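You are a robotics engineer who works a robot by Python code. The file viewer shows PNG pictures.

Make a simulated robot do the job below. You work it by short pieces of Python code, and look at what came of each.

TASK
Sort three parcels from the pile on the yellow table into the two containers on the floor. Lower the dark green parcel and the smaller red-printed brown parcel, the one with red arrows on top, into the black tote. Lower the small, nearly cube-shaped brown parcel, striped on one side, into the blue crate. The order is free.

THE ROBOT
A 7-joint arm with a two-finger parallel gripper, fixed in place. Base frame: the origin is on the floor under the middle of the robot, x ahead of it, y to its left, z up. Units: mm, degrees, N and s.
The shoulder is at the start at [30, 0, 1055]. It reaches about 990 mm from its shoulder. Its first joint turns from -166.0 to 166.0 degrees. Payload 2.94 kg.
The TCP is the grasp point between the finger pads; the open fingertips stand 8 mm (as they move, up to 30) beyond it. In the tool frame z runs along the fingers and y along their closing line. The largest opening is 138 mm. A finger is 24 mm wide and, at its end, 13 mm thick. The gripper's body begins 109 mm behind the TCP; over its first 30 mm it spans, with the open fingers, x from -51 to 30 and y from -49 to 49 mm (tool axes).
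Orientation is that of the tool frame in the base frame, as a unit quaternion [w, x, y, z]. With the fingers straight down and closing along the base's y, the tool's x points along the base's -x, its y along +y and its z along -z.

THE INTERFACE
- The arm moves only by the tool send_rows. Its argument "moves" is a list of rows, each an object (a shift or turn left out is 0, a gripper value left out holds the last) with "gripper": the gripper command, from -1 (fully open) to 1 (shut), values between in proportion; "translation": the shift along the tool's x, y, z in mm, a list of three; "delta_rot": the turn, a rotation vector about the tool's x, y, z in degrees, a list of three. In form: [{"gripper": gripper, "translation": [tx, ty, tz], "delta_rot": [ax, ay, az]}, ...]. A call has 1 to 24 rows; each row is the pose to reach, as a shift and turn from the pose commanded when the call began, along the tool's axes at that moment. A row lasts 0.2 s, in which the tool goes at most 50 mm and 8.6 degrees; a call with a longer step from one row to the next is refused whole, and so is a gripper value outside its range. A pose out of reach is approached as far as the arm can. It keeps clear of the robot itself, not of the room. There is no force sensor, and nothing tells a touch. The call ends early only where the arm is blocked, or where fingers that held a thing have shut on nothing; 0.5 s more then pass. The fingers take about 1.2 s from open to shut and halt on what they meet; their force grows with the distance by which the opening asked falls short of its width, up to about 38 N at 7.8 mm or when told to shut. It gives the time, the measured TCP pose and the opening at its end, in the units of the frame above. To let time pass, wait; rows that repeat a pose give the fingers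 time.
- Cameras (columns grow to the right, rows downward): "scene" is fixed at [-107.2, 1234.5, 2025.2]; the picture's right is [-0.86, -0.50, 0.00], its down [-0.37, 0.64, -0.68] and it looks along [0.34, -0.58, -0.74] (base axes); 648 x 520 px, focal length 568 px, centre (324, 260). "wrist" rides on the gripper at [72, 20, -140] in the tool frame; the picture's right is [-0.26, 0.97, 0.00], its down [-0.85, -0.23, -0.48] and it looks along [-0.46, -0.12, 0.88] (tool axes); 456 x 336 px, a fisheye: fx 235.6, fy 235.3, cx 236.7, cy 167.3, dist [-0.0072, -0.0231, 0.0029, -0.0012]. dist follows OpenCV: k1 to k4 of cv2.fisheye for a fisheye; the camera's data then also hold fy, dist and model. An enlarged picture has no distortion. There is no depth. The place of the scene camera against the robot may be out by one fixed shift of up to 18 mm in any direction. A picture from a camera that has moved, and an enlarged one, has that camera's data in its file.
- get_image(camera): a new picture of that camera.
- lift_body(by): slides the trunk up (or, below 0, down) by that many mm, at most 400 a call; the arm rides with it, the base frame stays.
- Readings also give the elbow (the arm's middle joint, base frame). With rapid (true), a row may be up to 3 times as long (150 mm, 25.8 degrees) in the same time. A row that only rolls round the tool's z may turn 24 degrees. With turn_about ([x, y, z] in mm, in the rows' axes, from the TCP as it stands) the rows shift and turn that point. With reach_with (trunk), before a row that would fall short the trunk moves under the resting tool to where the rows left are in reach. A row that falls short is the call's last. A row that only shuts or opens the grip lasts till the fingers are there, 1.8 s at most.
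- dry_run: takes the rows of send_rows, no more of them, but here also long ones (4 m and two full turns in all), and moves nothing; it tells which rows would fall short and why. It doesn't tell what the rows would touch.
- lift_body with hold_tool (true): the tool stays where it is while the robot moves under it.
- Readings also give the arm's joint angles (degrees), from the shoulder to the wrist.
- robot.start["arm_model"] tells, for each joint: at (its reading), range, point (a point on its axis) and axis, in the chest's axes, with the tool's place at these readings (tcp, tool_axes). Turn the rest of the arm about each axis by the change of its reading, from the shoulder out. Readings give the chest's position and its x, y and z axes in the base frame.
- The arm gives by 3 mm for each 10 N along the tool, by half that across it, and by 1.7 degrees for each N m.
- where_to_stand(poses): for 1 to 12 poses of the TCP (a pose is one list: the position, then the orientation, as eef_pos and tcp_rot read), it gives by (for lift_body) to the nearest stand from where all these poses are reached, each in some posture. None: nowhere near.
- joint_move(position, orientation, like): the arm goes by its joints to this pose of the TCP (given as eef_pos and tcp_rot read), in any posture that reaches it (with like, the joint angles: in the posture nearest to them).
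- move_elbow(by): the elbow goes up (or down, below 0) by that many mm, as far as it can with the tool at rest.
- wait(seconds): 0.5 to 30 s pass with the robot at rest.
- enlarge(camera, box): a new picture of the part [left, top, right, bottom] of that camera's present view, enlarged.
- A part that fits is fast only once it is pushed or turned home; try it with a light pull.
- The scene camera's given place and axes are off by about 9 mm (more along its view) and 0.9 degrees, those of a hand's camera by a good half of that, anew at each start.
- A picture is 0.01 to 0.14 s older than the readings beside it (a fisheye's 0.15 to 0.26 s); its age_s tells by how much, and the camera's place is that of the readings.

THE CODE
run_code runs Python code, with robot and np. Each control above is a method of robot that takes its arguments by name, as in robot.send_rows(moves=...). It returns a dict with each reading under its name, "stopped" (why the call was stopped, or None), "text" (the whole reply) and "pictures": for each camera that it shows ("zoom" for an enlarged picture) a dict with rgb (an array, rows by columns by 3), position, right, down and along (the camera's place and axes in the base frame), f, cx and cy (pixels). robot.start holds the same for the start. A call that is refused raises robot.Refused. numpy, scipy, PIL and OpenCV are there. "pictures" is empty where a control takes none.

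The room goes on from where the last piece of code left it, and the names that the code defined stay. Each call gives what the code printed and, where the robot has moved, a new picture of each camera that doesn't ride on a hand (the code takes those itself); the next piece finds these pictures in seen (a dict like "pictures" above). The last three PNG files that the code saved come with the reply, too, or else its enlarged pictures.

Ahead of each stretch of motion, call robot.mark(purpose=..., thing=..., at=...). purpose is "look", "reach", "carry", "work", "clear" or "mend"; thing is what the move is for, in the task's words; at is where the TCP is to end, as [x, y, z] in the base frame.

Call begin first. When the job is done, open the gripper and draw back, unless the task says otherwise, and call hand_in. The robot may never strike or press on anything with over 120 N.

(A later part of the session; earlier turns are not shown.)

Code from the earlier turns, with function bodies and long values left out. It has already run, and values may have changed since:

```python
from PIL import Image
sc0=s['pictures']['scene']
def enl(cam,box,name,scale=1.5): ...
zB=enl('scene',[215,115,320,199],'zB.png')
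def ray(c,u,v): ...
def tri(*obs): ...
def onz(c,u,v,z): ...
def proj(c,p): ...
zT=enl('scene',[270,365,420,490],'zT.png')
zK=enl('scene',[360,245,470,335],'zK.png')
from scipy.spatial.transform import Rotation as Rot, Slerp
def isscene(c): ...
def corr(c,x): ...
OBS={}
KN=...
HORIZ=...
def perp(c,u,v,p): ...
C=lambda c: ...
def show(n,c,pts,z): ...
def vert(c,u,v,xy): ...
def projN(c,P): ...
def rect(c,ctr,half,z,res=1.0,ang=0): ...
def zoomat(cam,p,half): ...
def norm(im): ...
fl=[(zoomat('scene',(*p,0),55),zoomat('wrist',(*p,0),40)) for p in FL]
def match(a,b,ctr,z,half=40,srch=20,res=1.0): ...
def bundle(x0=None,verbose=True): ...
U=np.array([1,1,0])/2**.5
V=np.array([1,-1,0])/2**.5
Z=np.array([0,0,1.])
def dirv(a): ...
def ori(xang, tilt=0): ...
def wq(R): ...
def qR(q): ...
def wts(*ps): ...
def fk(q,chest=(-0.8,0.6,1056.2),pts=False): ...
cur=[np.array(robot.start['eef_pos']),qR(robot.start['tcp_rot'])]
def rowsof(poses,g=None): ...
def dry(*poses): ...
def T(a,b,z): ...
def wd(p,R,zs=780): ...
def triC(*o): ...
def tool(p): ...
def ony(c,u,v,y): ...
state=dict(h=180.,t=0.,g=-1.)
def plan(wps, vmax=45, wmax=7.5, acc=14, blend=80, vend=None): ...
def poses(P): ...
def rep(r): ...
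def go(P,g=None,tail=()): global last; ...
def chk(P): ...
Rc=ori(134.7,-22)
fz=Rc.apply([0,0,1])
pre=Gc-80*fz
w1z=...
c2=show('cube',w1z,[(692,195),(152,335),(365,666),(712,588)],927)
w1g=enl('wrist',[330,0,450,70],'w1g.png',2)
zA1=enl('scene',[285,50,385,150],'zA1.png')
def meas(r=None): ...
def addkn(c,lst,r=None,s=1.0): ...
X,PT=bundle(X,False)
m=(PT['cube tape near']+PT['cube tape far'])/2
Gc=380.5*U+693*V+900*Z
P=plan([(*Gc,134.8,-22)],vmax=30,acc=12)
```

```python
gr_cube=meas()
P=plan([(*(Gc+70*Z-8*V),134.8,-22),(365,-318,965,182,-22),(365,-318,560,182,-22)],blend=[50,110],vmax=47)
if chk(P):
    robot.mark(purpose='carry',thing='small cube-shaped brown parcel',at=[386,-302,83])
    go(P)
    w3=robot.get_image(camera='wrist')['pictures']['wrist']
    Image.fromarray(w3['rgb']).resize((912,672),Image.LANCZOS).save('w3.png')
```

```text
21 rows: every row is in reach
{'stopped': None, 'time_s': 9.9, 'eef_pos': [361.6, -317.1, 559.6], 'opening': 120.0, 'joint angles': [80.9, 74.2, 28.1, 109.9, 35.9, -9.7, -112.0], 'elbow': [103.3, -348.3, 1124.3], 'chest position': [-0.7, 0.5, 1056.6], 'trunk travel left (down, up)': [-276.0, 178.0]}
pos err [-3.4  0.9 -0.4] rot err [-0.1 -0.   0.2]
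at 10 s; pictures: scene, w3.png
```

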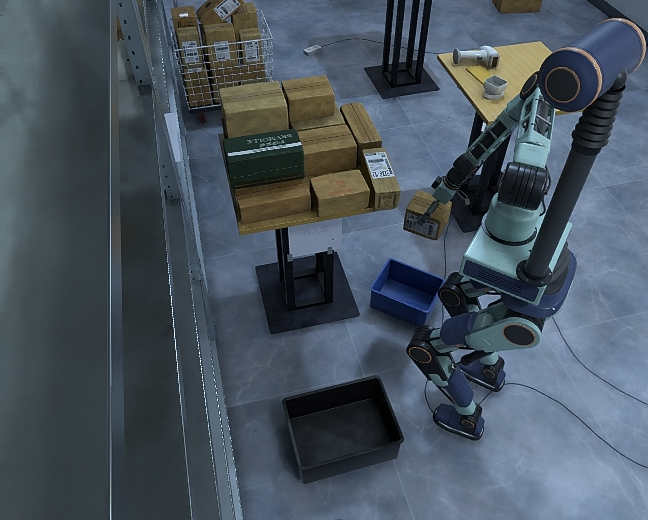

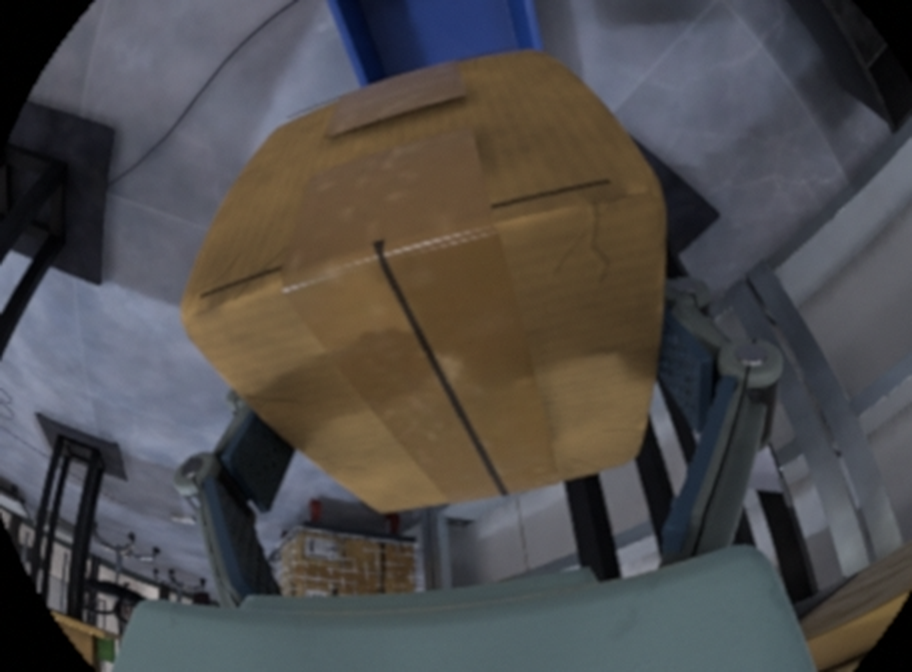

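```python
print('other table corner',onz(C(sc0),488,123,720))
r3=last
w3k=dict(robot.enlarge(camera='wrist',box=[150,0,290,70])['pictures']['zoom'])
w3f=[zoomat('wrist',(*p,0),45) for p in [(490,50),(430,-715)]]
z3=zoomat('scene',cur[0],45)
def lift(by):
    global last
    z_0=last['chest position'][2]
    last=robot.lift_body(by=by)
    cur[0]=cur[0]+Z*by
    rep(last)
lift(-250)
w4=robot.get_image(camera='wrist')['pictures']['wrist']
Image.fromarray(w4['rgb']).resize((912,672),Image.LANCZOS).save('w4.png')
z4=enl('scene',[350,210,490,335],'z4.png')
z4r=enl('scene',[330,270,560,460],'z4r.png')
```

```text
other table corner [ 312.8 -732.8  720. ]
{'stopped': None, 'time_s': 13.6, 'eef_pos': [361.8, -317.0, 310.2], 'opening': 120.0, 'joint angles': [80.7, 73.7, 28.0, 110.1, 35.9, -9.5, -111.6], 'elbow': [103.1, -346.3, 877.8], 'chest position': [0.7, 0.4, 804.1], 'trunk travel left (down, up)': [-26.0, 428.0]}
pos err [-3.2  1.   0.2] rot err [-0.1 -0.   0.2]
z4.png (520, 648, 3) {'position': array([-107.2, 1234.5, 2025.2]), 'right': array([-0.9, -0.5,  0. ]), 'down': array([-0.4,  0.6, -0.7]), 'along': array([ 0.3, -0.6, -0.7]), 'f': 2361.5, 'cx': -75.4, 'cy': 208.0, 'age_s': 0.125, 'scale': 1.5}
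z4r.png (520, 648, 3) {'position': array([-107.2, 1234.5, 2025.2]), 'right': array([-0.9, -0.5,  0. ]), 'down': array([-0.4,  0.6, -0.7]), 'along': array([ 0.3, -0.6, -0.7]), 'f': 1553.7, 'cx': -7.2, 'cy': -27.4, 'age_s': 0.125, 'scale': 1.5}
at 14 s; pictures: scene, w4.png, z4.png, z4r.png
```

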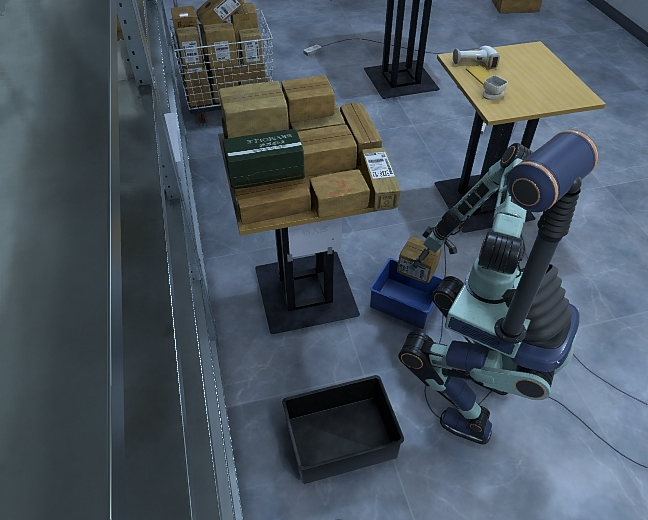

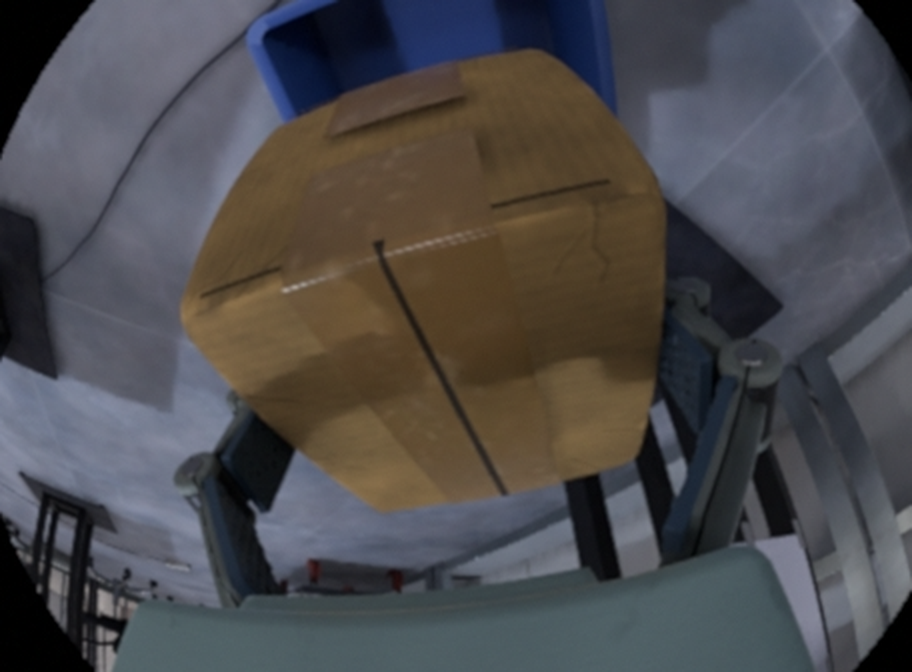

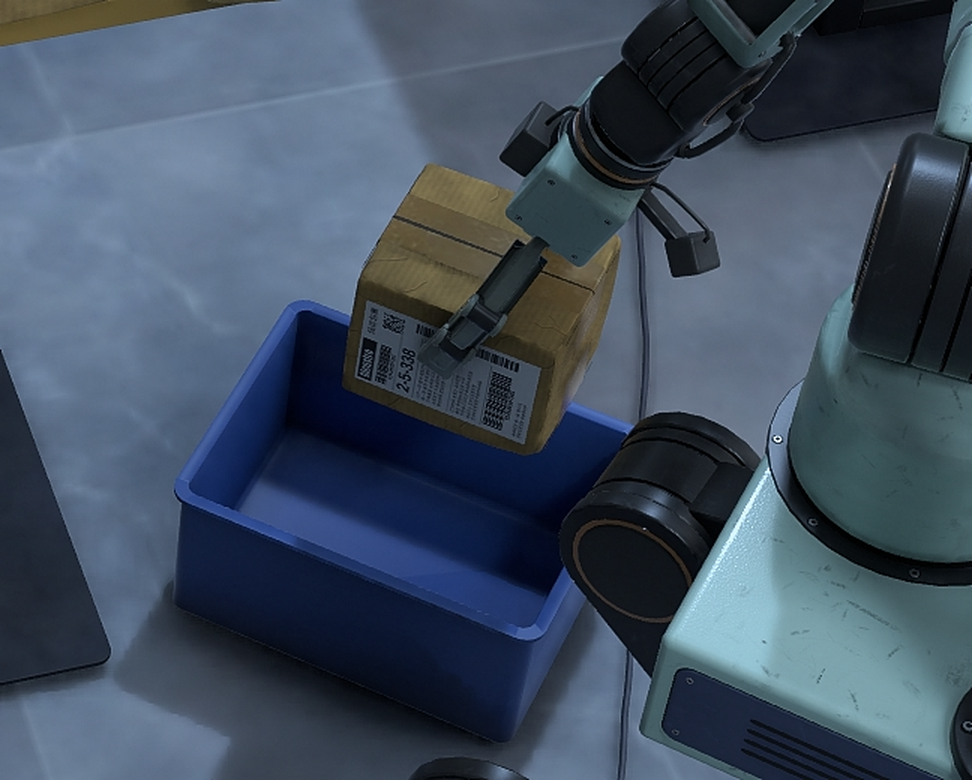

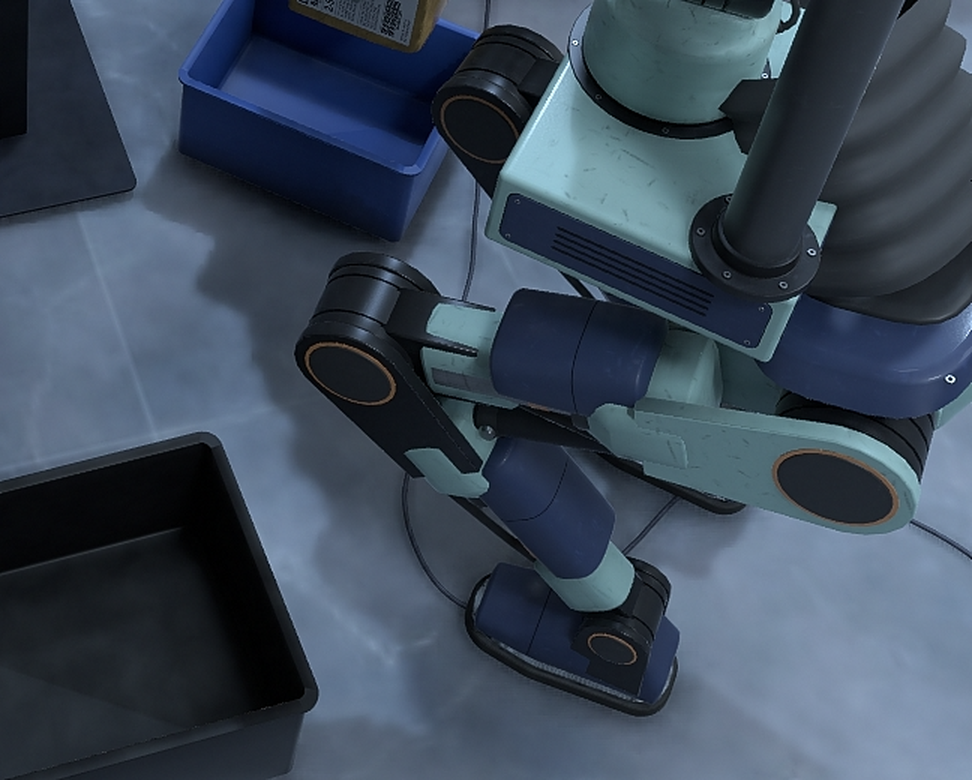

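```python
r4=last
w4k=enl('wrist',[110,0,200,70],'w4k.png',2)
w4k2=enl('wrist',[255,0,335,70],'w4k2.png',2)
for n,i,cam,h in [('f1',0,w3f[0],60),('f3',2,w3f[1],35),('f1',0,zoomat('wrist',(490,50,0),45),60),('f3',2,zoomat('wrist',(430,-715,0),45),35)]:
    c={'f1':(490,50),'f3':(430,-715)}[n]
    pa=onz(C(OBS[n]['o'][0][0]),*OBS[n]['o'][0][1:],0)
    mx,d,o=match(fl[i][0],cam,pa[:2],0,h);print(n,mx,d)
    if mx>.7: OBS[n]['o'].append(o[1])
X,PT=bundle(X,False)
for k in ('tote in A (far,-x)','tote in B (far,+x)','crate in a','crate in b'):print(k,PT[k])
crate=show('crate inner',zK,[(596,575),(733,302),(270,123),(110,378)],PT['crate in a'][2])
from PIL import ImageDraw
def overlay(c,name,polys,col='red'):
    s=c.get('scale',1);im=Image.fromarray(c['rgb']);im=im.resize((int(im.width*s),int(im.height*s)),Image.LANCZOS);d=ImageDraw.Draw(im);cc=C(c)
    for poly in polys:
        for a,b in zip(poly,np.roll(poly,-1,0)):
            for t in np.linspace(0,1,60):
                p=a+(b-a)*t
                if (p-cc['position'])@cc['along']>5:
                    u,v=proj(cc,p);d.ellipse([u-1,v-1,u+1,v+1],fill=col)
    im.save(name)
overlay(w4k,'w4k.png',[crate]);overlay(w4k2,'w4k2.png',[crate])
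print('knee',ony(z4r,349,373,160))
```

```text
w4k.png (456, 456, 3) {'position': array([ 242.8, -301.9,  412.1]), 'right': array([0.2, 1. , 0.1]), 'down': array([ 0.6, -0.2,  0.8]), 'along': array([ 0.8, -0.1, -0.6]), 'f': 748.6, 'cx': 580.9, 'cy': 778.2, 'age_s': 0.182, 'scale': 2}
w4k2.png (456, 456, 3) {'position': array([ 242.8, -301.9,  412.1]), 'right': array([0.2, 1. , 0.1]), 'down': array([ 0.6, -0.2,  0.8]), 'along': array([ 0.8, -0.1, -0.6]), 'f': 883.4, 'cx': -56.9, 'cy': 845.3, 'age_s': 0.182, 'scale': 2}
f1 0.9029569029808044 [1.1 0.2]
f3 0.9712942838668823 [0.6 2. ]
f1 0.9318955540657043 [-1.3 -1.2]
f3 0.9692366719245911 [-1.4  5.4]
cost 17.080291868686153
[1.21, 3.09, 14.45, -0.27, -0.51, -0.25, 3.35, -4.6, -2.78, -0.04, 0.55, -0.18]
sd [2.89, 3.07, 2.97, 0.08, 0.08, 0.12, 0.48, 0.45, 0.84, 0.08, 0.07, 0.12, 1.12, 1.27, 1.49, 1.76, 2.03, 1.62]
tote in A (far,-x) [290.4 186.9 151.8]
tote in B (far,+x) [531.5 440.2 151.9]
crate in a [ 258.3 -211.8  129.1]
crate in b [ 266.4 -399.9  129.1]
crate inner z 129.07991175155774 [[256.5, -209.9], [266.3, -402.0], [519.5, -393.6], [512.3, -200.3]] ctr [ 388.7 -301.5  129.1]
   len [192.3 253.4 193.5 256. ] ang [ -87.1    1.9   92.1 -177.8]
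knee [181.8 160.  317.7]
at 14 s; pictures: w4k.png, w4k2.png
```

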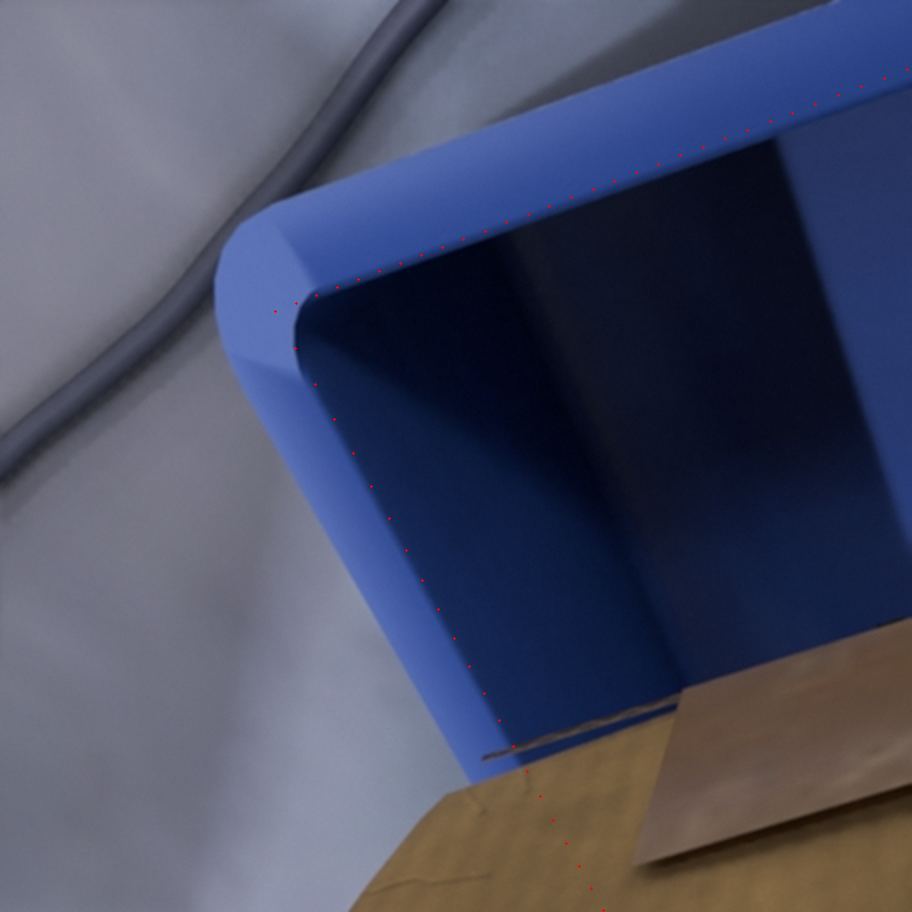

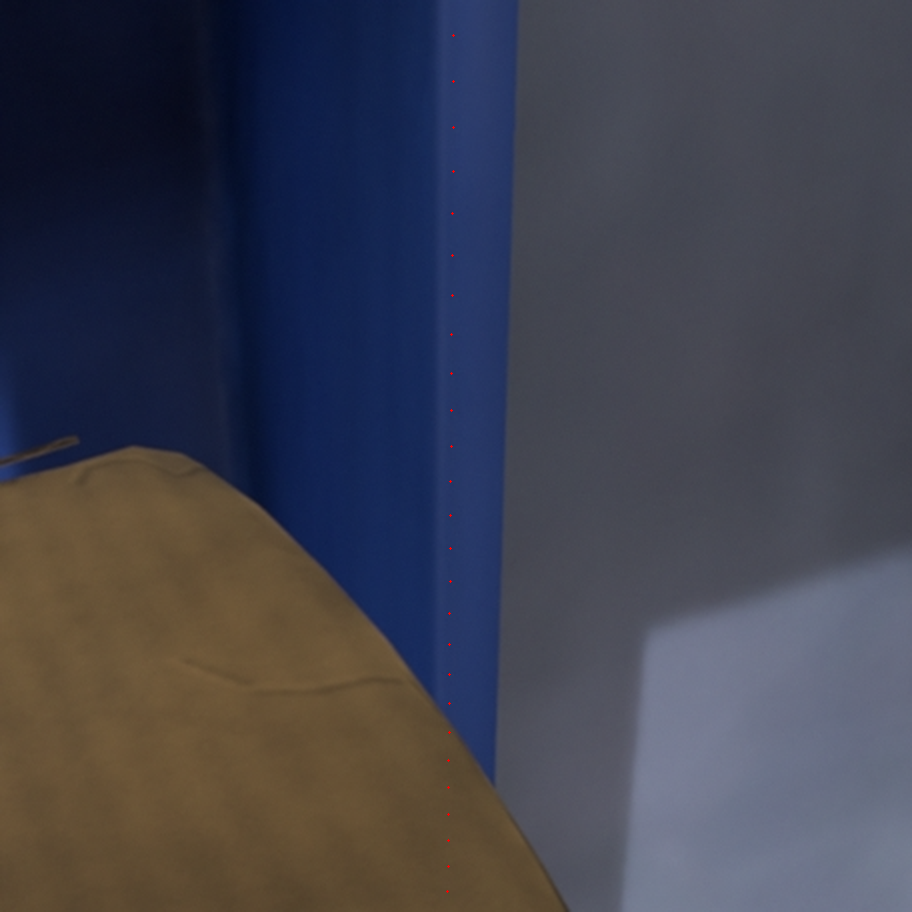

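```python
def onplane(c,u,v,p0,n):
    o,d=ray(C(c),u,v);return o+d*((p0-o)@n)/(d@n)
p,R=meas();n=R.apply([0,1,0])
for uv in [(360,396),(440,425),(520,453)]: print('bottom below tcp',p[2]-onplane(z4,*uv,p+59*n,n)[2])
P=plan([(392,-303.3,250,182,-22),(392,-303.3,82,182,-22)],blend=35,vmax=40,vend=7)
if chk(P):
    go(P)
    w5=robot.get_image(camera='wrist')['pictures']['wrist']
    Image.fromarray(w5['rgb']).resize((912,672),Image.LANCZOS).save('w5.png')
    z5=enl('scene',[360,235,480,335],'z5.png')
```

```text
bottom below tcp 81.11678769384156
bottom below tcp 79.14252000251298
bottom below tcp 76.25519504233392
10 rows: every row is in reach
{'stopped': None, 'time_s': 16.0, 'eef_pos': [389.8, -304.5, 84.6], 'opening': 120.0, 'joint angles': [72.7, 109.6, 25.9, 70.9, 28.0, -5.0, -112.6], 'elbow': [140.0, -310.0, 656.8], 'chest position': [0.2, -0.6, 806.2], 'trunk travel left (down, up)': [-26.0, 428.0]}
pos err [-2.2 -1.2  2.6] rot err [ 0.1 -0.1  0.4]
z5.png (520, 648, 3) {'position': array([-107.2, 1234.5, 2025.2]), 'right': array([-0.9, -0.5,  0. ]), 'down': array([-0.4,  0.6, -0.7]), 'along': array([ 0.3, -0.6, -0.7]), 'f': 2951.9, 'cx': -175.2, 'cy': 130.0, 'age_s': 0.1, 'scale': 1.5}
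at 16 s; pictures: scene, w5.png, z5.png
```

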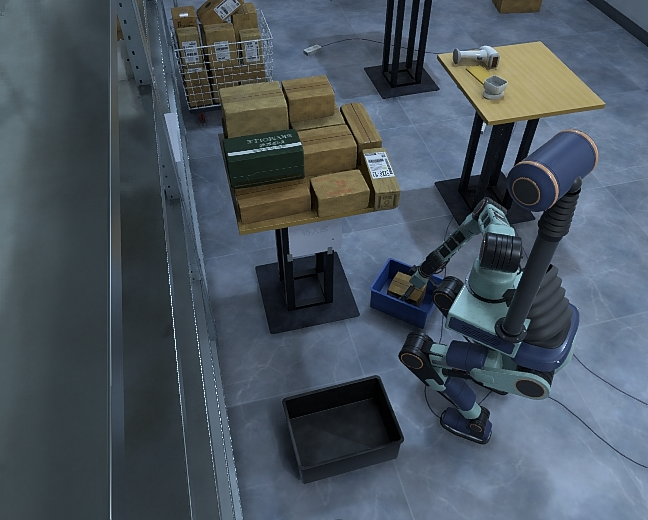

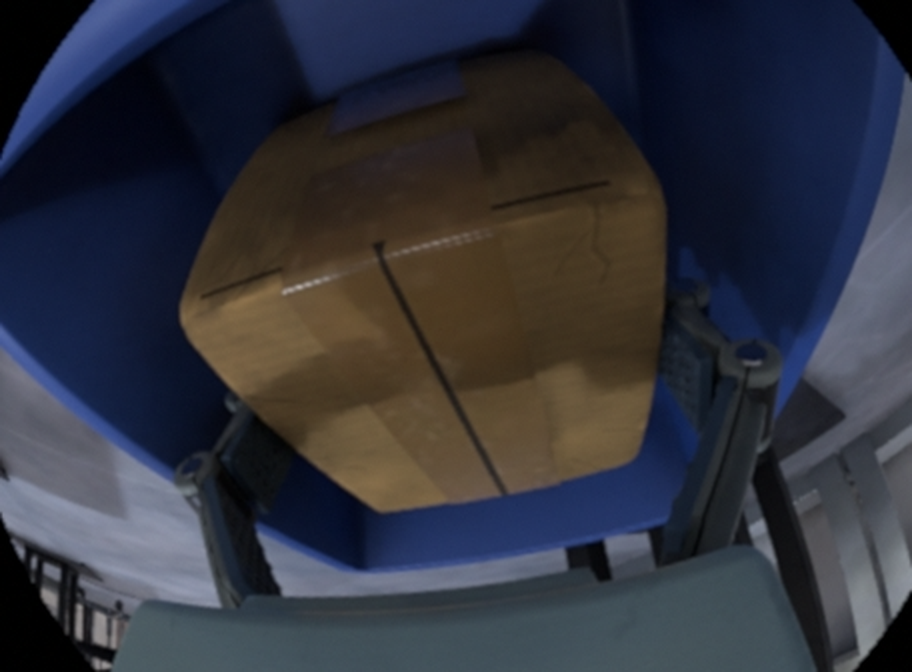

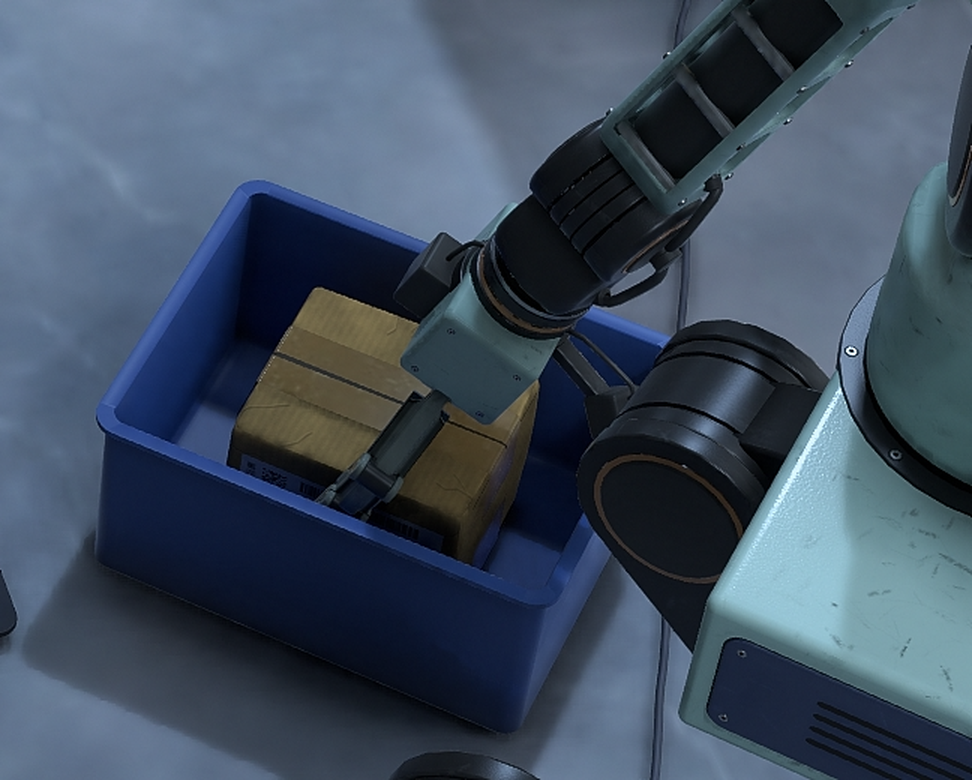

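```python
def par(h,t): return [h,*(t*dirv(h)[:2])]
def oriL(h,lx,ly): return Rot.from_rotvec(np.radians([ly,-lx,0]))*ori(h,0)
assert (oriL(*par(45,33))*ori(45,33).inv()).magnitude()<1e-6
state['o']=par(state['h'],state['t'])
def plan(wps,vmax=45,wmax=7.5,acc=14,blend=80,vend=None):
    W=np.array([[*cur[0],*state['o']]]+[[*w[:3],*(par(*w[3:]) if len(w)==5 else w[3:])] for w in wps],float)
    k=vmax/wmax
    def L(a,b): return max(np.linalg.norm(a[:3]-b[:3]),k*np.degrees((oriL(*a[3:])*oriL(*b[3:]).inv()).magnitude()),1e-9)
    pts=[W[0]]
    for i in range(1,len(W)-1):
        l0,l1=L(W[i-1],W[i]),L(W[i],W[i+1])
        bl=blend[i-1] if hasattr(blend,'__len__') else blend
        a=W[i]+(W[i-1]-W[i])*min(bl/l0,.5 if i>1 else .7);b=W[i]+(W[i+1]-W[i])*min(bl/l1,.5 if i<len(W)-2 else .7)
        for s in np.linspace(0,1,25): pts.append((1-s)**2*a+2*s*(1-s)*W[i]+s*s*b)
    pts.append(W[-1]);pts=np.array(pts)
    S=np.r_[0,np.cumsum([L(a,b) for a,b in zip(pts,pts[1:])])]
    dec=vend or acc
    for n in range(1,200):
        i=np.arange(n);v=np.minimum(vmax,np.minimum((i+.6)*acc,(n-1-i+.6)*dec))
        if v.sum()>=S[-1]: break
    s=np.cumsum(v)*S[-1]/v.sum()
    return np.array([np.interp(s,S,pts[:,j]) for j in range(6)]).T
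def poses(P): return [(p[:3],oriL(*p[3:])) for p in P]
def go(P,g=None,tail=(),head=()):
    global last
    ps=[(cur[0],cur[1],gg) for gg in head]
    if head: state['g']=head[-1]
    gs=np.full(len(P),state['g']) if g is None else (np.full(len(P),g) if np.isscalar(g) else np.array(g))
    ps+=[(*p,gg) for p,gg in zip(poses(P),gs)]
    ps+=[(ps[-1][0],ps[-1][1],gg) for gg in tail]
    assert len(ps)<=24,len(ps)
    last=robot.send_rows(moves=rowsof(ps))
    cur[0],cur[1]=ps[-1][0].copy(),ps[-1][1];state.update(o=list(P[-1][3:]),g=ps[-1][2])
    rep(last)
    if last['stopped']: print(last['text'])
    return last
gv=lambda op:1-2*op/138.2
P=plan([(392,-303.3,215,182,-22),(368,-316,480,182,-22)],blend=50)
if chk(P):
    robot.mark(purpose='clear',thing='small cube-shaped brown parcel',at=[368,-316,730])
    go(P,head=(gv(131),))
    if not last['stopped']:
        w6=robot.get_image(camera='wrist')['pictures']['wrist']
        Image.fromarray(w6['rgb']).resize((912,672),Image.LANCZOS).save('w6.png')
        r6=last;z6=zoomat('scene',cur[0]+Z*50,45)
        lift(250)
        z6k=enl('scene',[360,235,480,335],'z6k.png')
```

```text
12 rows: every row is in reach
{'stopped': None, 'time_s': 19.2, 'eef_pos': [363.7, -315.4, 480.5], 'opening': 130.2, 'joint angles': [72.6, 42.5, 21.2, 122.7, 41.5, 7.3, -100.6], 'elbow': [123.0, -252.1, 1048.4], 'chest position': [-1.4, 0.1, 805.3], 'trunk travel left (down, up)': [-26.0, 428.0]}
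pos err [-4.3  0.6  0.5] rot err [ 0.1 -0.1 -0.1]
{'stopped': None, 'time_s': 22.6, 'eef_pos': [363.6, -315.1, 729.0], 'opening': 130.2, 'joint angles': [71.9, 42.8, 20.3, 122.5, 45.1, 7.5, -104.1], 'elbow': [125.2, -251.1, 1301.6], 'chest position': [0.2, 0.8, 1056.8], 'trunk travel left (down, up)': [-276.0, 178.0]}
pos err [-4.4  0.9 -1. ] rot err [ 0.2 -0.  -0.1]
z6k.png (520, 648, 3) {'position': array([-107.2, 1234.5, 2025.2]), 'right': array([-0.9, -0.5,  0. ]), 'down': array([-0.4,  0.6, -0.7]), 'along': array([ 0.3, -0.6, -0.7]), 'f': 2951.9, 'cx': -175.2, 'cy': 130.0, 'age_s': 0.125, 'scale': 1.5}
at 23 s; pictures: scene, w6.png, z6k.png
```

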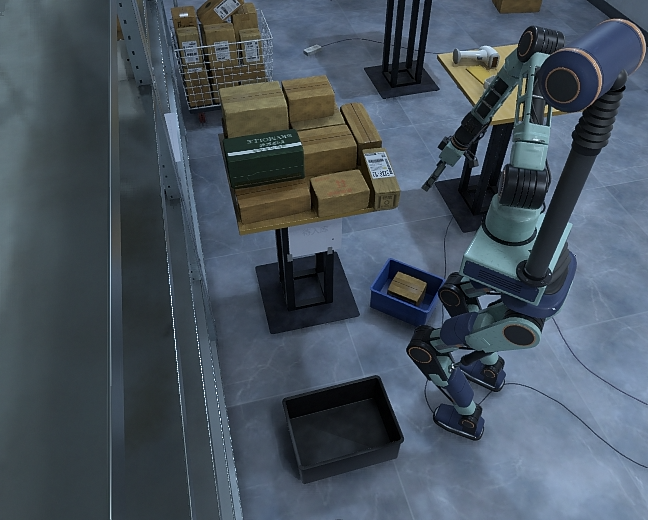

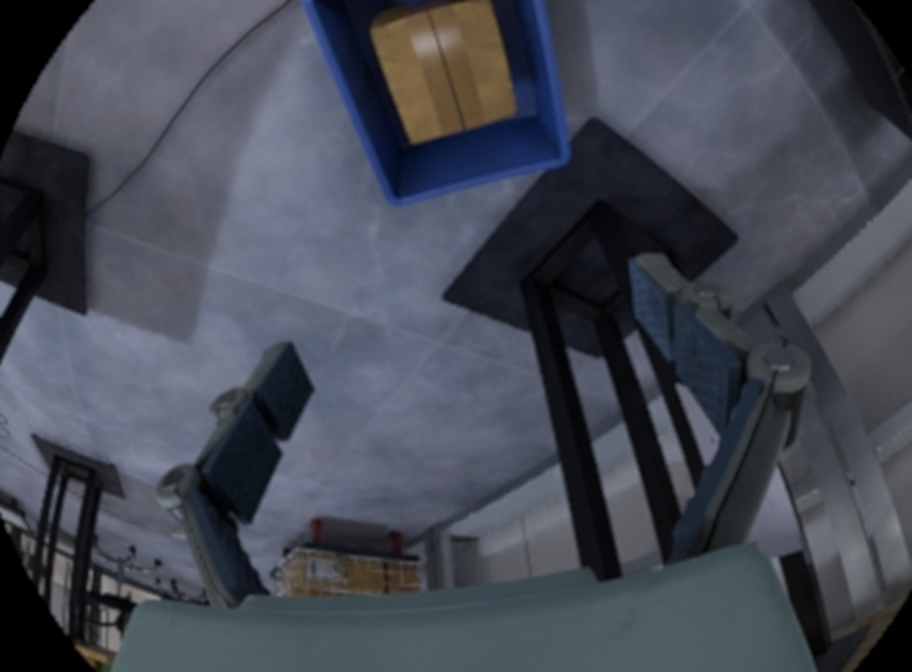

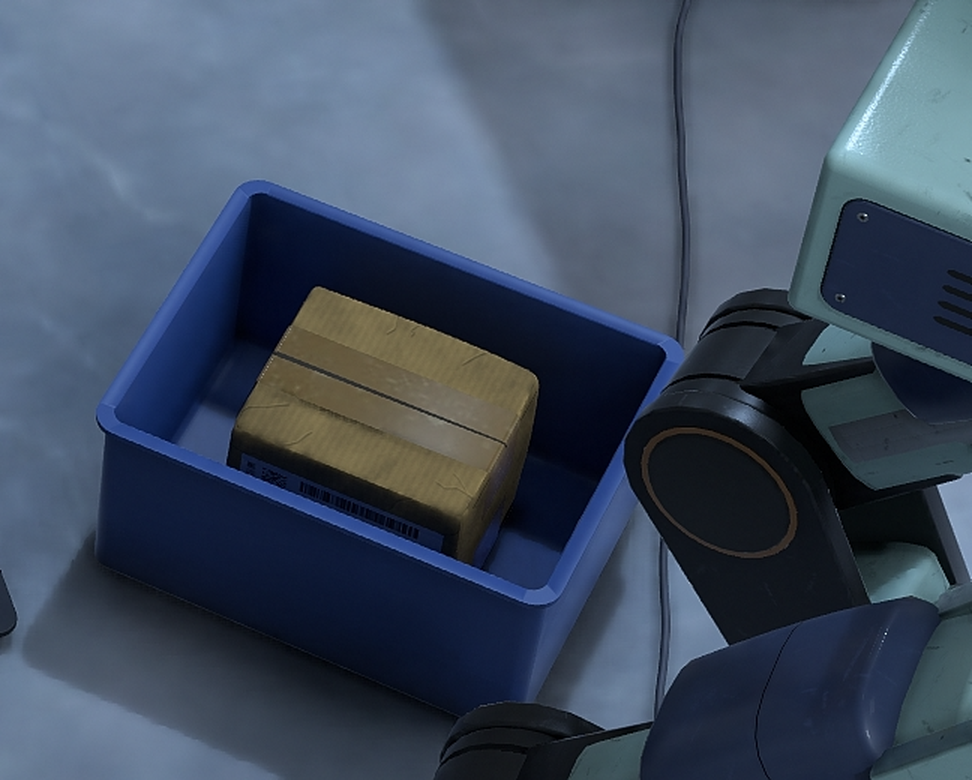

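```python
green=show('green',zB,[(120,432),(819,326),(747,128),(69,228)],PT['green B'][2])
Gg=np.r_[green.mean(0)[:2],885.];Rg=ori(44.7,35);fz=Rg.apply([0,0,1])
pre=Gg-115*fz
P=plan([(385,-300,960,150,21,5),(*(Gg-190*fz-10*U),52,25,23),(*pre,44.7,35)],blend=[120,70],vmax=48,wmax=8.2)
if chk(np.vstack([P,[[*Gg,*par(44.7,35)]]])[-24:]):
    robot.mark(purpose='reach',thing='dark green parcel',at=Gg.tolist())
    go(P,g=[state['g']]*6+[-1]*(len(P)-6))
    r7=last
    w7=robot.get_image(camera='wrist')['pictures']['wrist']
    Image.fromarray(w7['rgb']).resize((912,672),Image.LANCZOS).save('w7.png')
    w7z=enl('wrist',[120,0,340,220],'w7z.png',2)
    z7=enl('scene',[215,70,345,195],'z7.png')
```

```text
green z 913.273582780419 [[874.9, 167.3], [703.4, -0.6], [787.2, -86.0], [959.9, 84.5]] ctr [831.4  41.3 913.3]
   len [240.  119.6 242.7 118.7] ang [-135.6  -45.5   44.6  135.7]
23 rows: every row is in reach
{'stopped': None, 'time_s': 27.4, 'eef_pos': [781.5, -4.6, 981.4], 'opening': 138.2, 'joint angles': [5.6, 51.5, -10.1, 52.7, 42.0, 61.0, 108.6], 'elbow': [332.9, -36.1, 1254.6], 'chest position': [1.1, 0.2, 1056.0], 'trunk travel left (down, up)': [-276.0, 178.0]}
pos err [-3.   0.5  2.2] rot err [-0.1 -0.   0.1]
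w7z.png (456, 456, 3) {'position': array([ 779.1,  -33.6, 1137.1]), 'right': array([ 0.5, -0.8, -0.1]), 'down': array([-0.8, -0.5, -0.1]), 'along': array([ 0. ,  0.2, -1. ]), 'f': 352.9, 'cx': 245.3, 'cy': 359.8, 'age_s': 0.194, 'scale': 2}
z7.png (520, 648, 3) {'position': array([-107.2, 1234.5, 2025.2]), 'right': array([-0.9, -0.5,  0. ]), 'down': array([-0.4,  0.6, -0.7]), 'along': array([ 0.3, -0.6, -0.7]), 'f': 2361.5, 'cx': 507.0, 'cy': 790.4, 'age_s': 0.104, 'scale': 1.5}
at 27 s; pictures: scene, w7.png, w7z.png, z7.png
```

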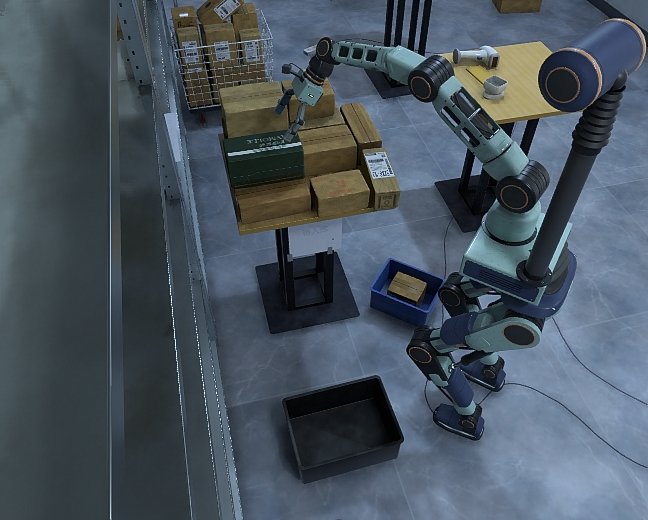

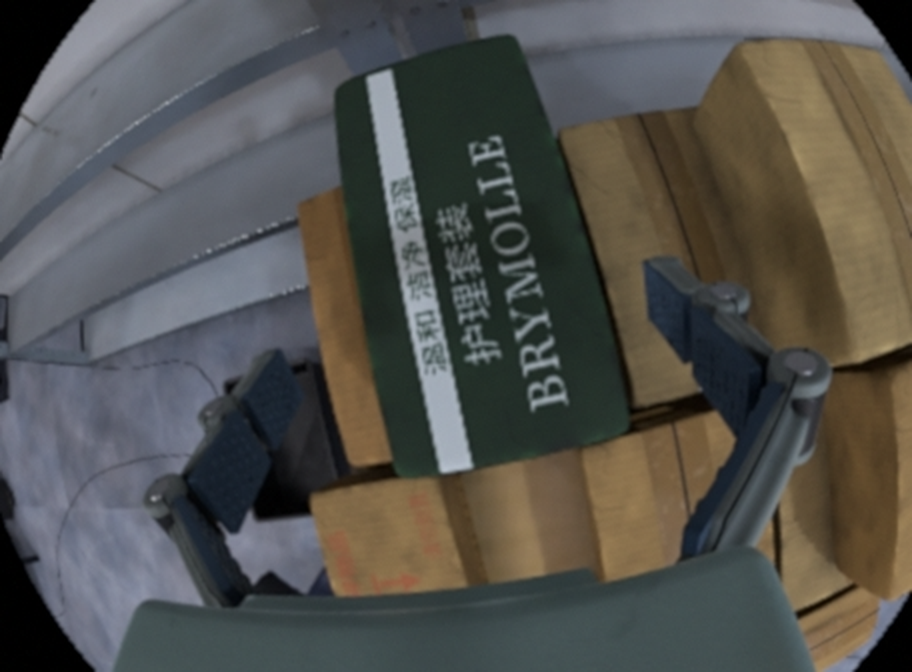

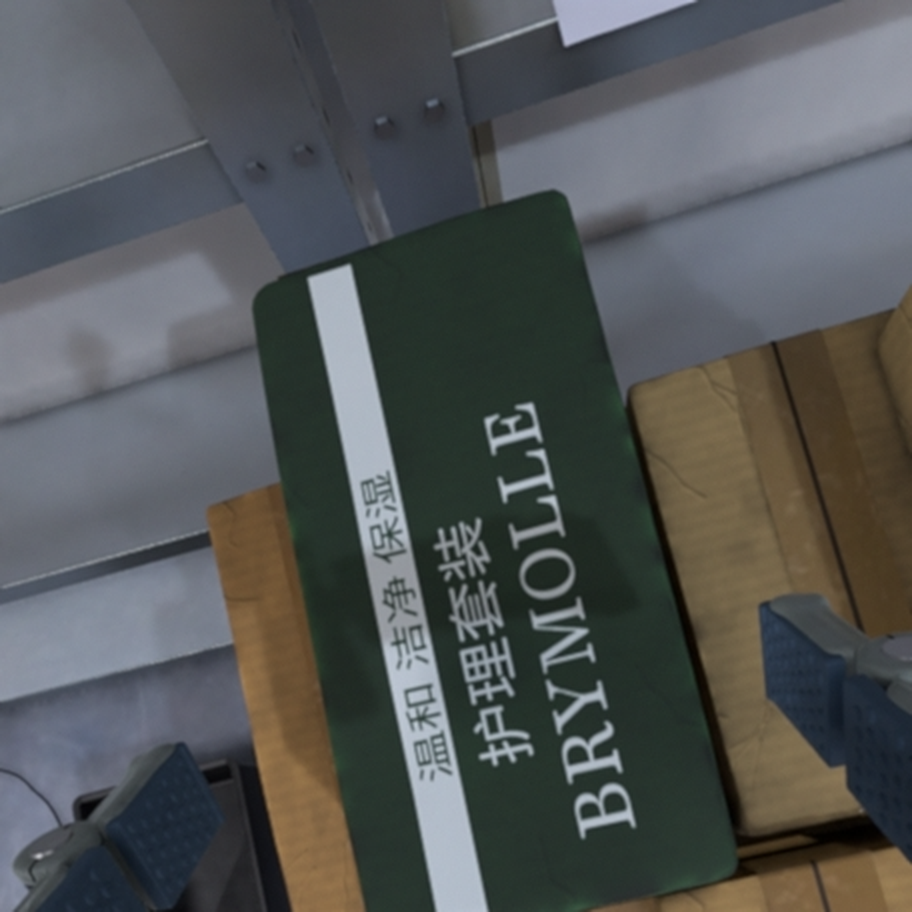

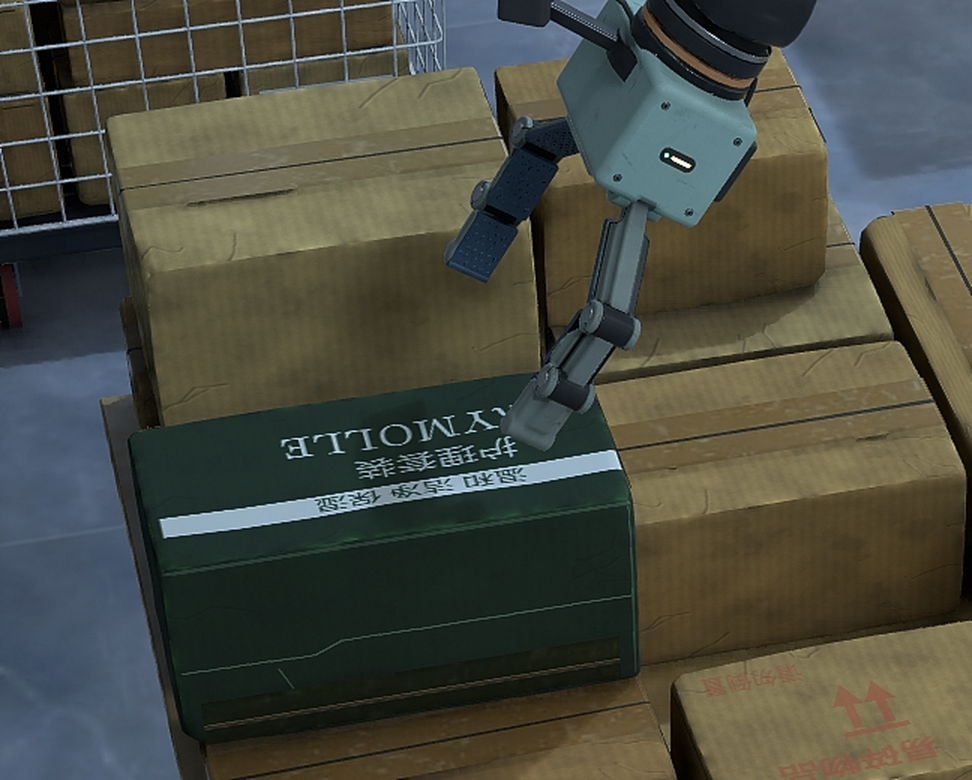

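```python
w7b=enl('wrist',[180,130,330,260],'w7b.png',2)
OBS['green stripe c']=dict(o=[(zB,117,353),(w7z,351,264)],s=.7)
OBS['green stripe d']=dict(o=[(zB,123,383),(w7z,307,277)],s=.7)
OBS['green B']['o'].append((w7z,635,827))
HORIZ[1]+=['green stripe c','green stripe d']
addkn(z7,[((12.5,83,-28.3),478,193),((12.5,84,-67.6),516,133),((12.5,-83,-28.3),543,382),((12.5,-84,-67.6),586,319)],r7,1.2)
X,PT=bundle(X,False)
for k in HORIZ[1]+HORIZ[3]:print(k,PT[k])
zg=np.mean([PT[k][2] for k in HORIZ[1]]);zt=np.mean([PT[k][2] for k in HORIZ[3]])
def gridim(c,ctr,half,z,res,ang,name,gam=.6,step=10):
    im=rect(c,ctr,half,z,res,ang);im=Image.fromarray((255*(im/255.)**gam).astype('u1'));d=ImageDraw.Draw(im);n=im.width
    for a in np.arange(-(half//step)*step,half,step):
        for b in np.arange(-(half//step)*step,half,step):
            d.point([n/2+a/res,n/2-b/res],fill='red' if a%50 or b%50 else 'yellow')
    im.save(name)
gridim(w7z,Gg,135,zg,.3,45,'g1.png');gridim(w7b,Gg,135,zg,.3,45,'g2.png')
tote=show('tote inner',zT,[(692,76),(113,221),(216,637),(838,465)],zt);tc=tote.mean(0)
gridim(zT,tc,200,zt,.4,46,'t1.png',.5)
```

```text
w7b.png (456, 456, 3) {'position': array([ 779.1,  -33.6, 1137.1]), 'right': array([ 0.5, -0.8, -0.1]), 'down': array([-0.8, -0.5, -0.1]), 'along': array([ 0. ,  0.2, -1. ]), 'f': 646.3, 'cx': 167.9, 'cy': 139.3, 'age_s': 0.194, 'scale': 2}
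knuckle pred [476.9 194.1] (478, 193)
knuckle pred [516.2 131. ] (516, 133)
knuckle pred [543.4 379.1] (543, 382)
knuckle pred [587.  316.4] (586, 319)
cost 56.450279772974156
[-0.34, 2.27, 17.19, -0.27, -0.45, -0.25, 2.61, -4.45, -2.07, -0.04, 0.47, -0.08]
sd [2.62, 2.77, 2.56, 0.08, 0.07, 0.08, 0.45, 0.44, 0.67, 0.07, 0.07, 0.09, 1.08, 1.2, 1.46, 1.73, 1.95, 1.6]
green stripe a [732.6 -32.8 913.3]
green stripe b [721.7 -21.  913.3]
green B [778.6 -47.3 910.5]
green stripe c [898.4 135.1 914.7]
green stripe d [886.9 147.2 914.7]
tote in A (far,-x) [290.9 185.7 151.9]
tote in B (far,+x) [532.2 438.5 152. ]
tote in C (near,+x) [353.6 612.  151.8]
tote inner z 151.8630873543299 [[288.2, 182.2], [533.6, 437.6], [352.3, 614.3], [108.5, 359.0]] ctr [320.6 398.3 151.9]
   len [354.1 253.2 353.1 252.1] ang [  46.1  135.7 -133.7  -44.5]
at 27 s; pictures: g1.png, g2.png, t1.png
```

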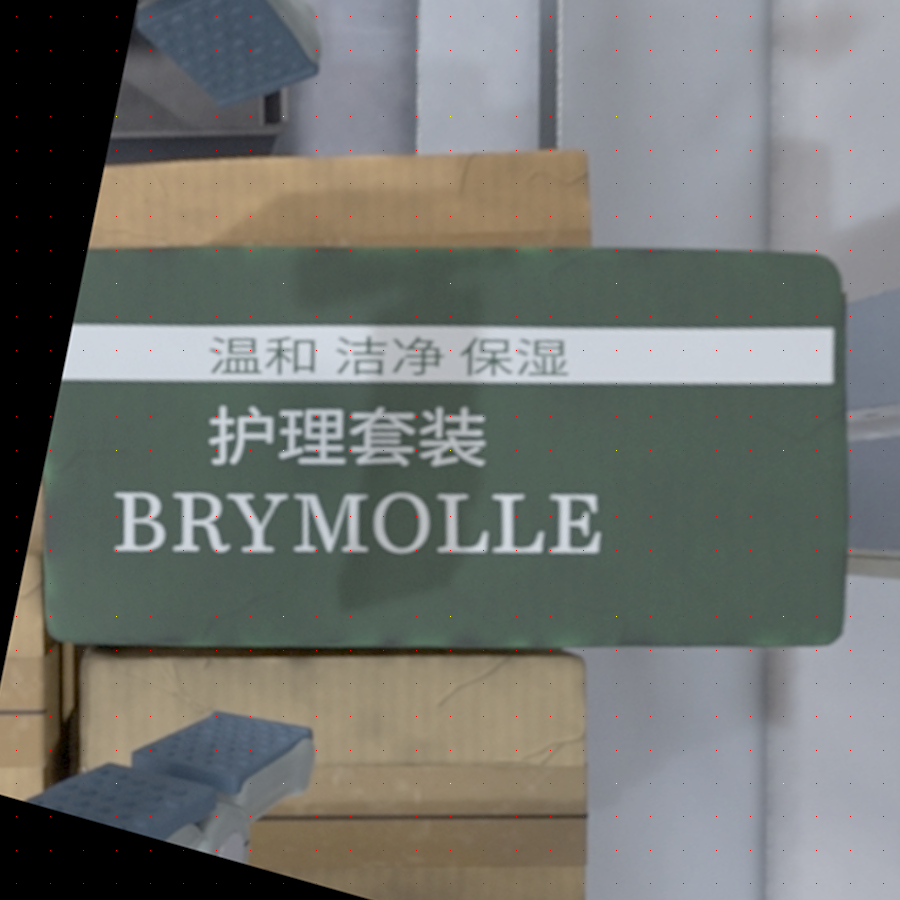

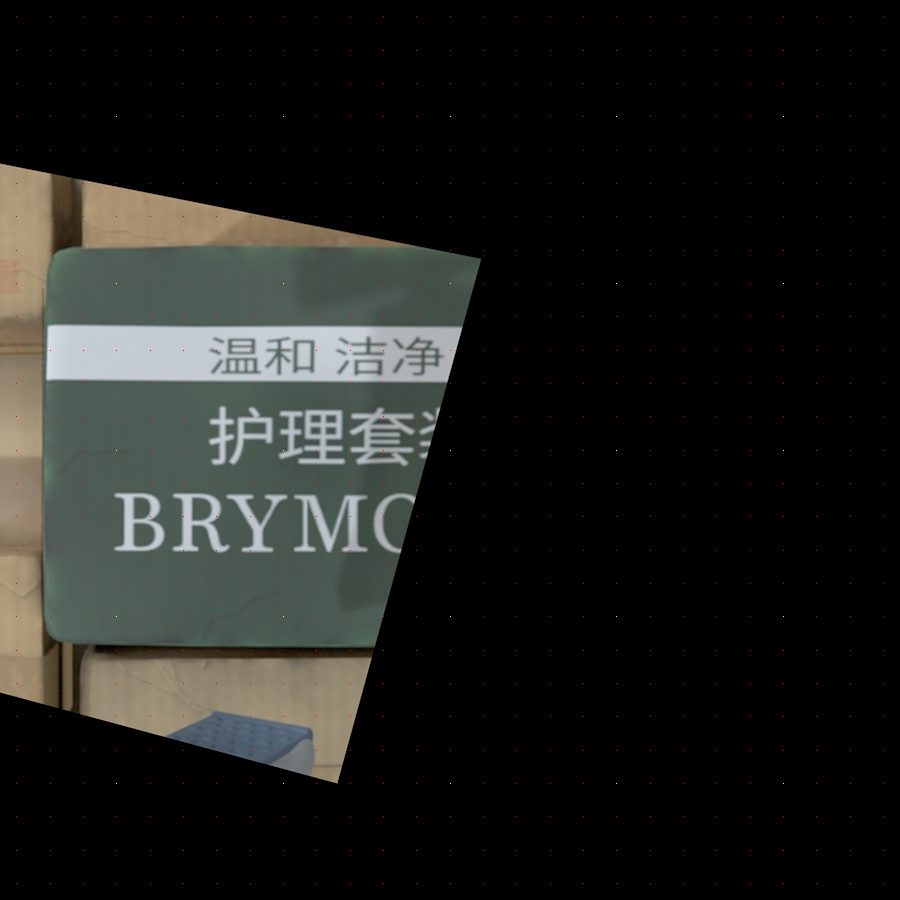

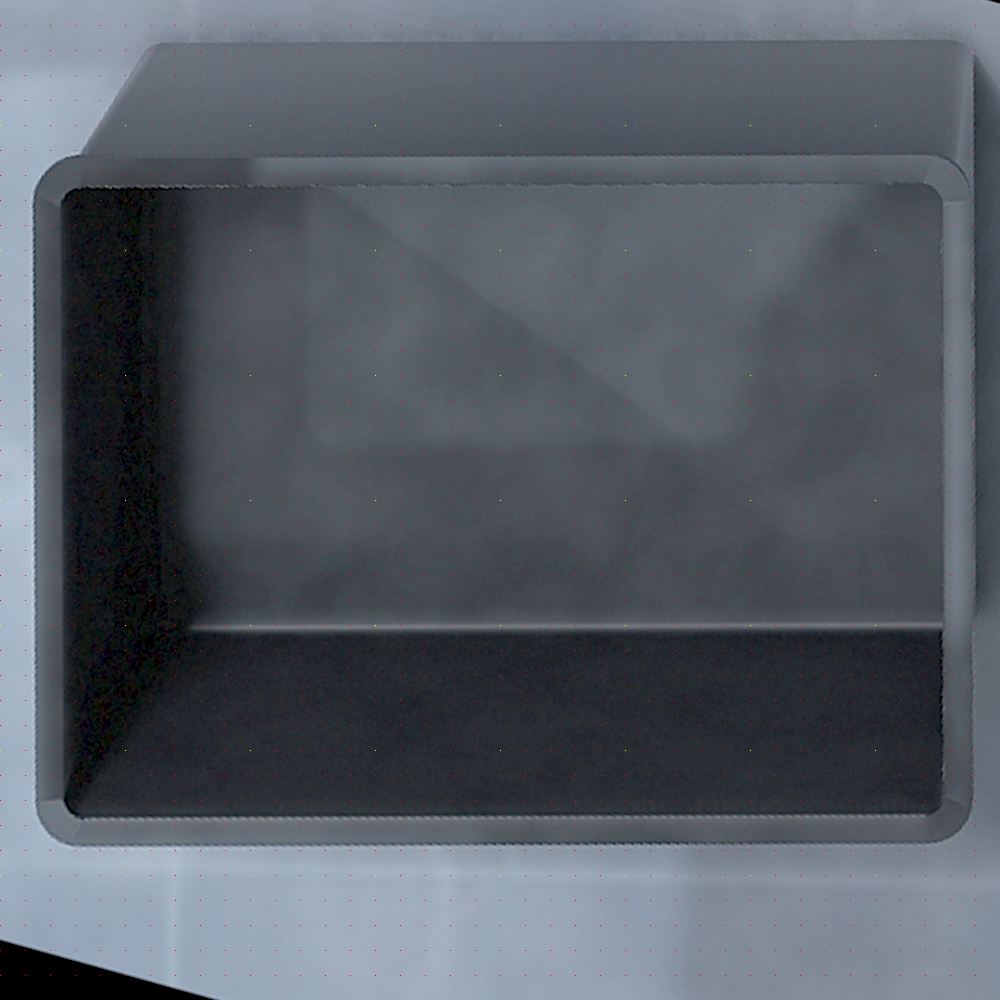

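```python
OBS['green B']['o'][-1]=(w7z,581,838)
old=[proj(C(w7b),Gg*[1,1,0]+zg*Z+(46-450)*.3*U+(v-450)*.3*V) for v in (380,325)]
OBS['green stripe a']['o'].append((w7b,*old[0]));OBS['green stripe b']['o'].append((w7b,*old[1]))
edge=[(c,*proj(C(c),Gg*[1,1,0]+zg*Z+(u-450)*.3*U+(v-450)*.3*V)) for c,u,v in [(w7b,42,450),(w7z,849,450),(w7z,450,246),(w7z,450,647)]]
X,PT=bundle(X,False)
for k in HORIZ[1]+HORIZ[3]:print(k,PT[k])
zg=np.mean([PT[k][2] for k in HORIZ[1]]);zt=np.mean([PT[k][2] for k in HORIZ[3]])
E=np.array([onz(C(c),u,v,zg-2) for c,u,v in edge]);print(E@U,E@V)
gu=(E[0]+E[1])@U/2;gvv=(E[2]+E[3])@V/2
d=PT['green stripe c']+PT['green stripe d']-PT['green stripe a']-PT['green stripe b'];gang=np.degrees(np.arctan2(d[1],d[0]));print(gu,gvv,gang,zg)
Gg=(gu+1)*U+gvv*V+885*Z
cmd=Gg+[2.5,-.4,-2]
P=plan([(*cmd,45,35)],vmax=32,acc=12,vend=9)
if abs(gang-45)<1 and chk(P):
    go(P,tail=(1,))
    r8=last
    w8=robot.get_image(camera='wrist')['pictures']['wrist']
    Image.fromarray(w8['rgb']).resize((912,672),Image.LANCZOS).save('w8.png')
    w8z=enl('wrist',[140,40,340,240],'w8z.png',2)
    z8=enl('scene',[215,90,335,195],'z8.png')
```

```text
cost 21.910709449715377
[2.99, 0.62, 13.87, -0.34, -0.53, -0.36, 3.52, -4.74, -3.74, 0.01, 0.57, -0.28]
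sd [2.61, 2.76, 2.46, 0.08, 0.07, 0.08, 0.43, 0.42, 0.59, 0.07, 0.07, 0.09, 1.07, 1.17, 1.45, 1.72, 1.92, 1.58]
green stripe a [731.8 -30.8 914.5]
green stripe b [720.5 -19.2 914.7]
green B [771.2 -40.1 914.8]
green stripe c [899.1 135.5 915. ]
green stripe d [887.5 147.6 915. ]
tote in A (far,-x) [288.5 186.6 152.7]
tote in B (far,+x) [529.1 440.3 152.8]
tote in C (near,+x) [349.9 613.3 152.6]
[494.4 738.7 617.6 618.1] [560.2 559.4 498.1 619.5]
616.5444073288838 558.8164310265039 44.89197892535451 914.7858359864628
7 rows: every row is in reach
{'stopped': None, 'time_s': 30.1, 'eef_pos': [829.8, 41.8, 882.8], 'opening': 122.1, 'joint angles': [2.6, 67.6, -9.6, 37.3, 42.0, 57.5, 113.0], 'elbow': [376.8, -22.7, 1160.9], 'chest position': [1.1, 0.2, 1056.0], 'trunk travel left (down, up)': [-276.0, 178.0]}
pos err [-4.5  0.7 -0.2] rot err [-0.1 -0.  -0.2]
w8z.png (456, 456, 3) {'position': array([ 830.3,   12.9, 1040.3]), 'right': array([ 0.5, -0.8, -0.1]), 'down': array([-0.8, -0.5, -0.1]), 'along': array([ 0. ,  0.2, -1. ]), 'f': 444.2, 'cx': 218.9, 'cy': 297.5, 'age_s': 0.183, 'scale': 2}
z8.png (520, 648, 3) {'position': array([-107.2, 1234.5, 2025.2]), 'right': array([-0.9, -0.5,  0. ]), 'down': array([-0.4,  0.6, -0.7]), 'along': array([ 0.3, -0.6, -0.7]), 'f': 2811.4, 'cx': 566.7, 'cy': 841.9, 'age_s': 0.126, 'scale': 1.5}
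at 30 s; pictures: scene, w8.png, w8z.png, z8.png
```

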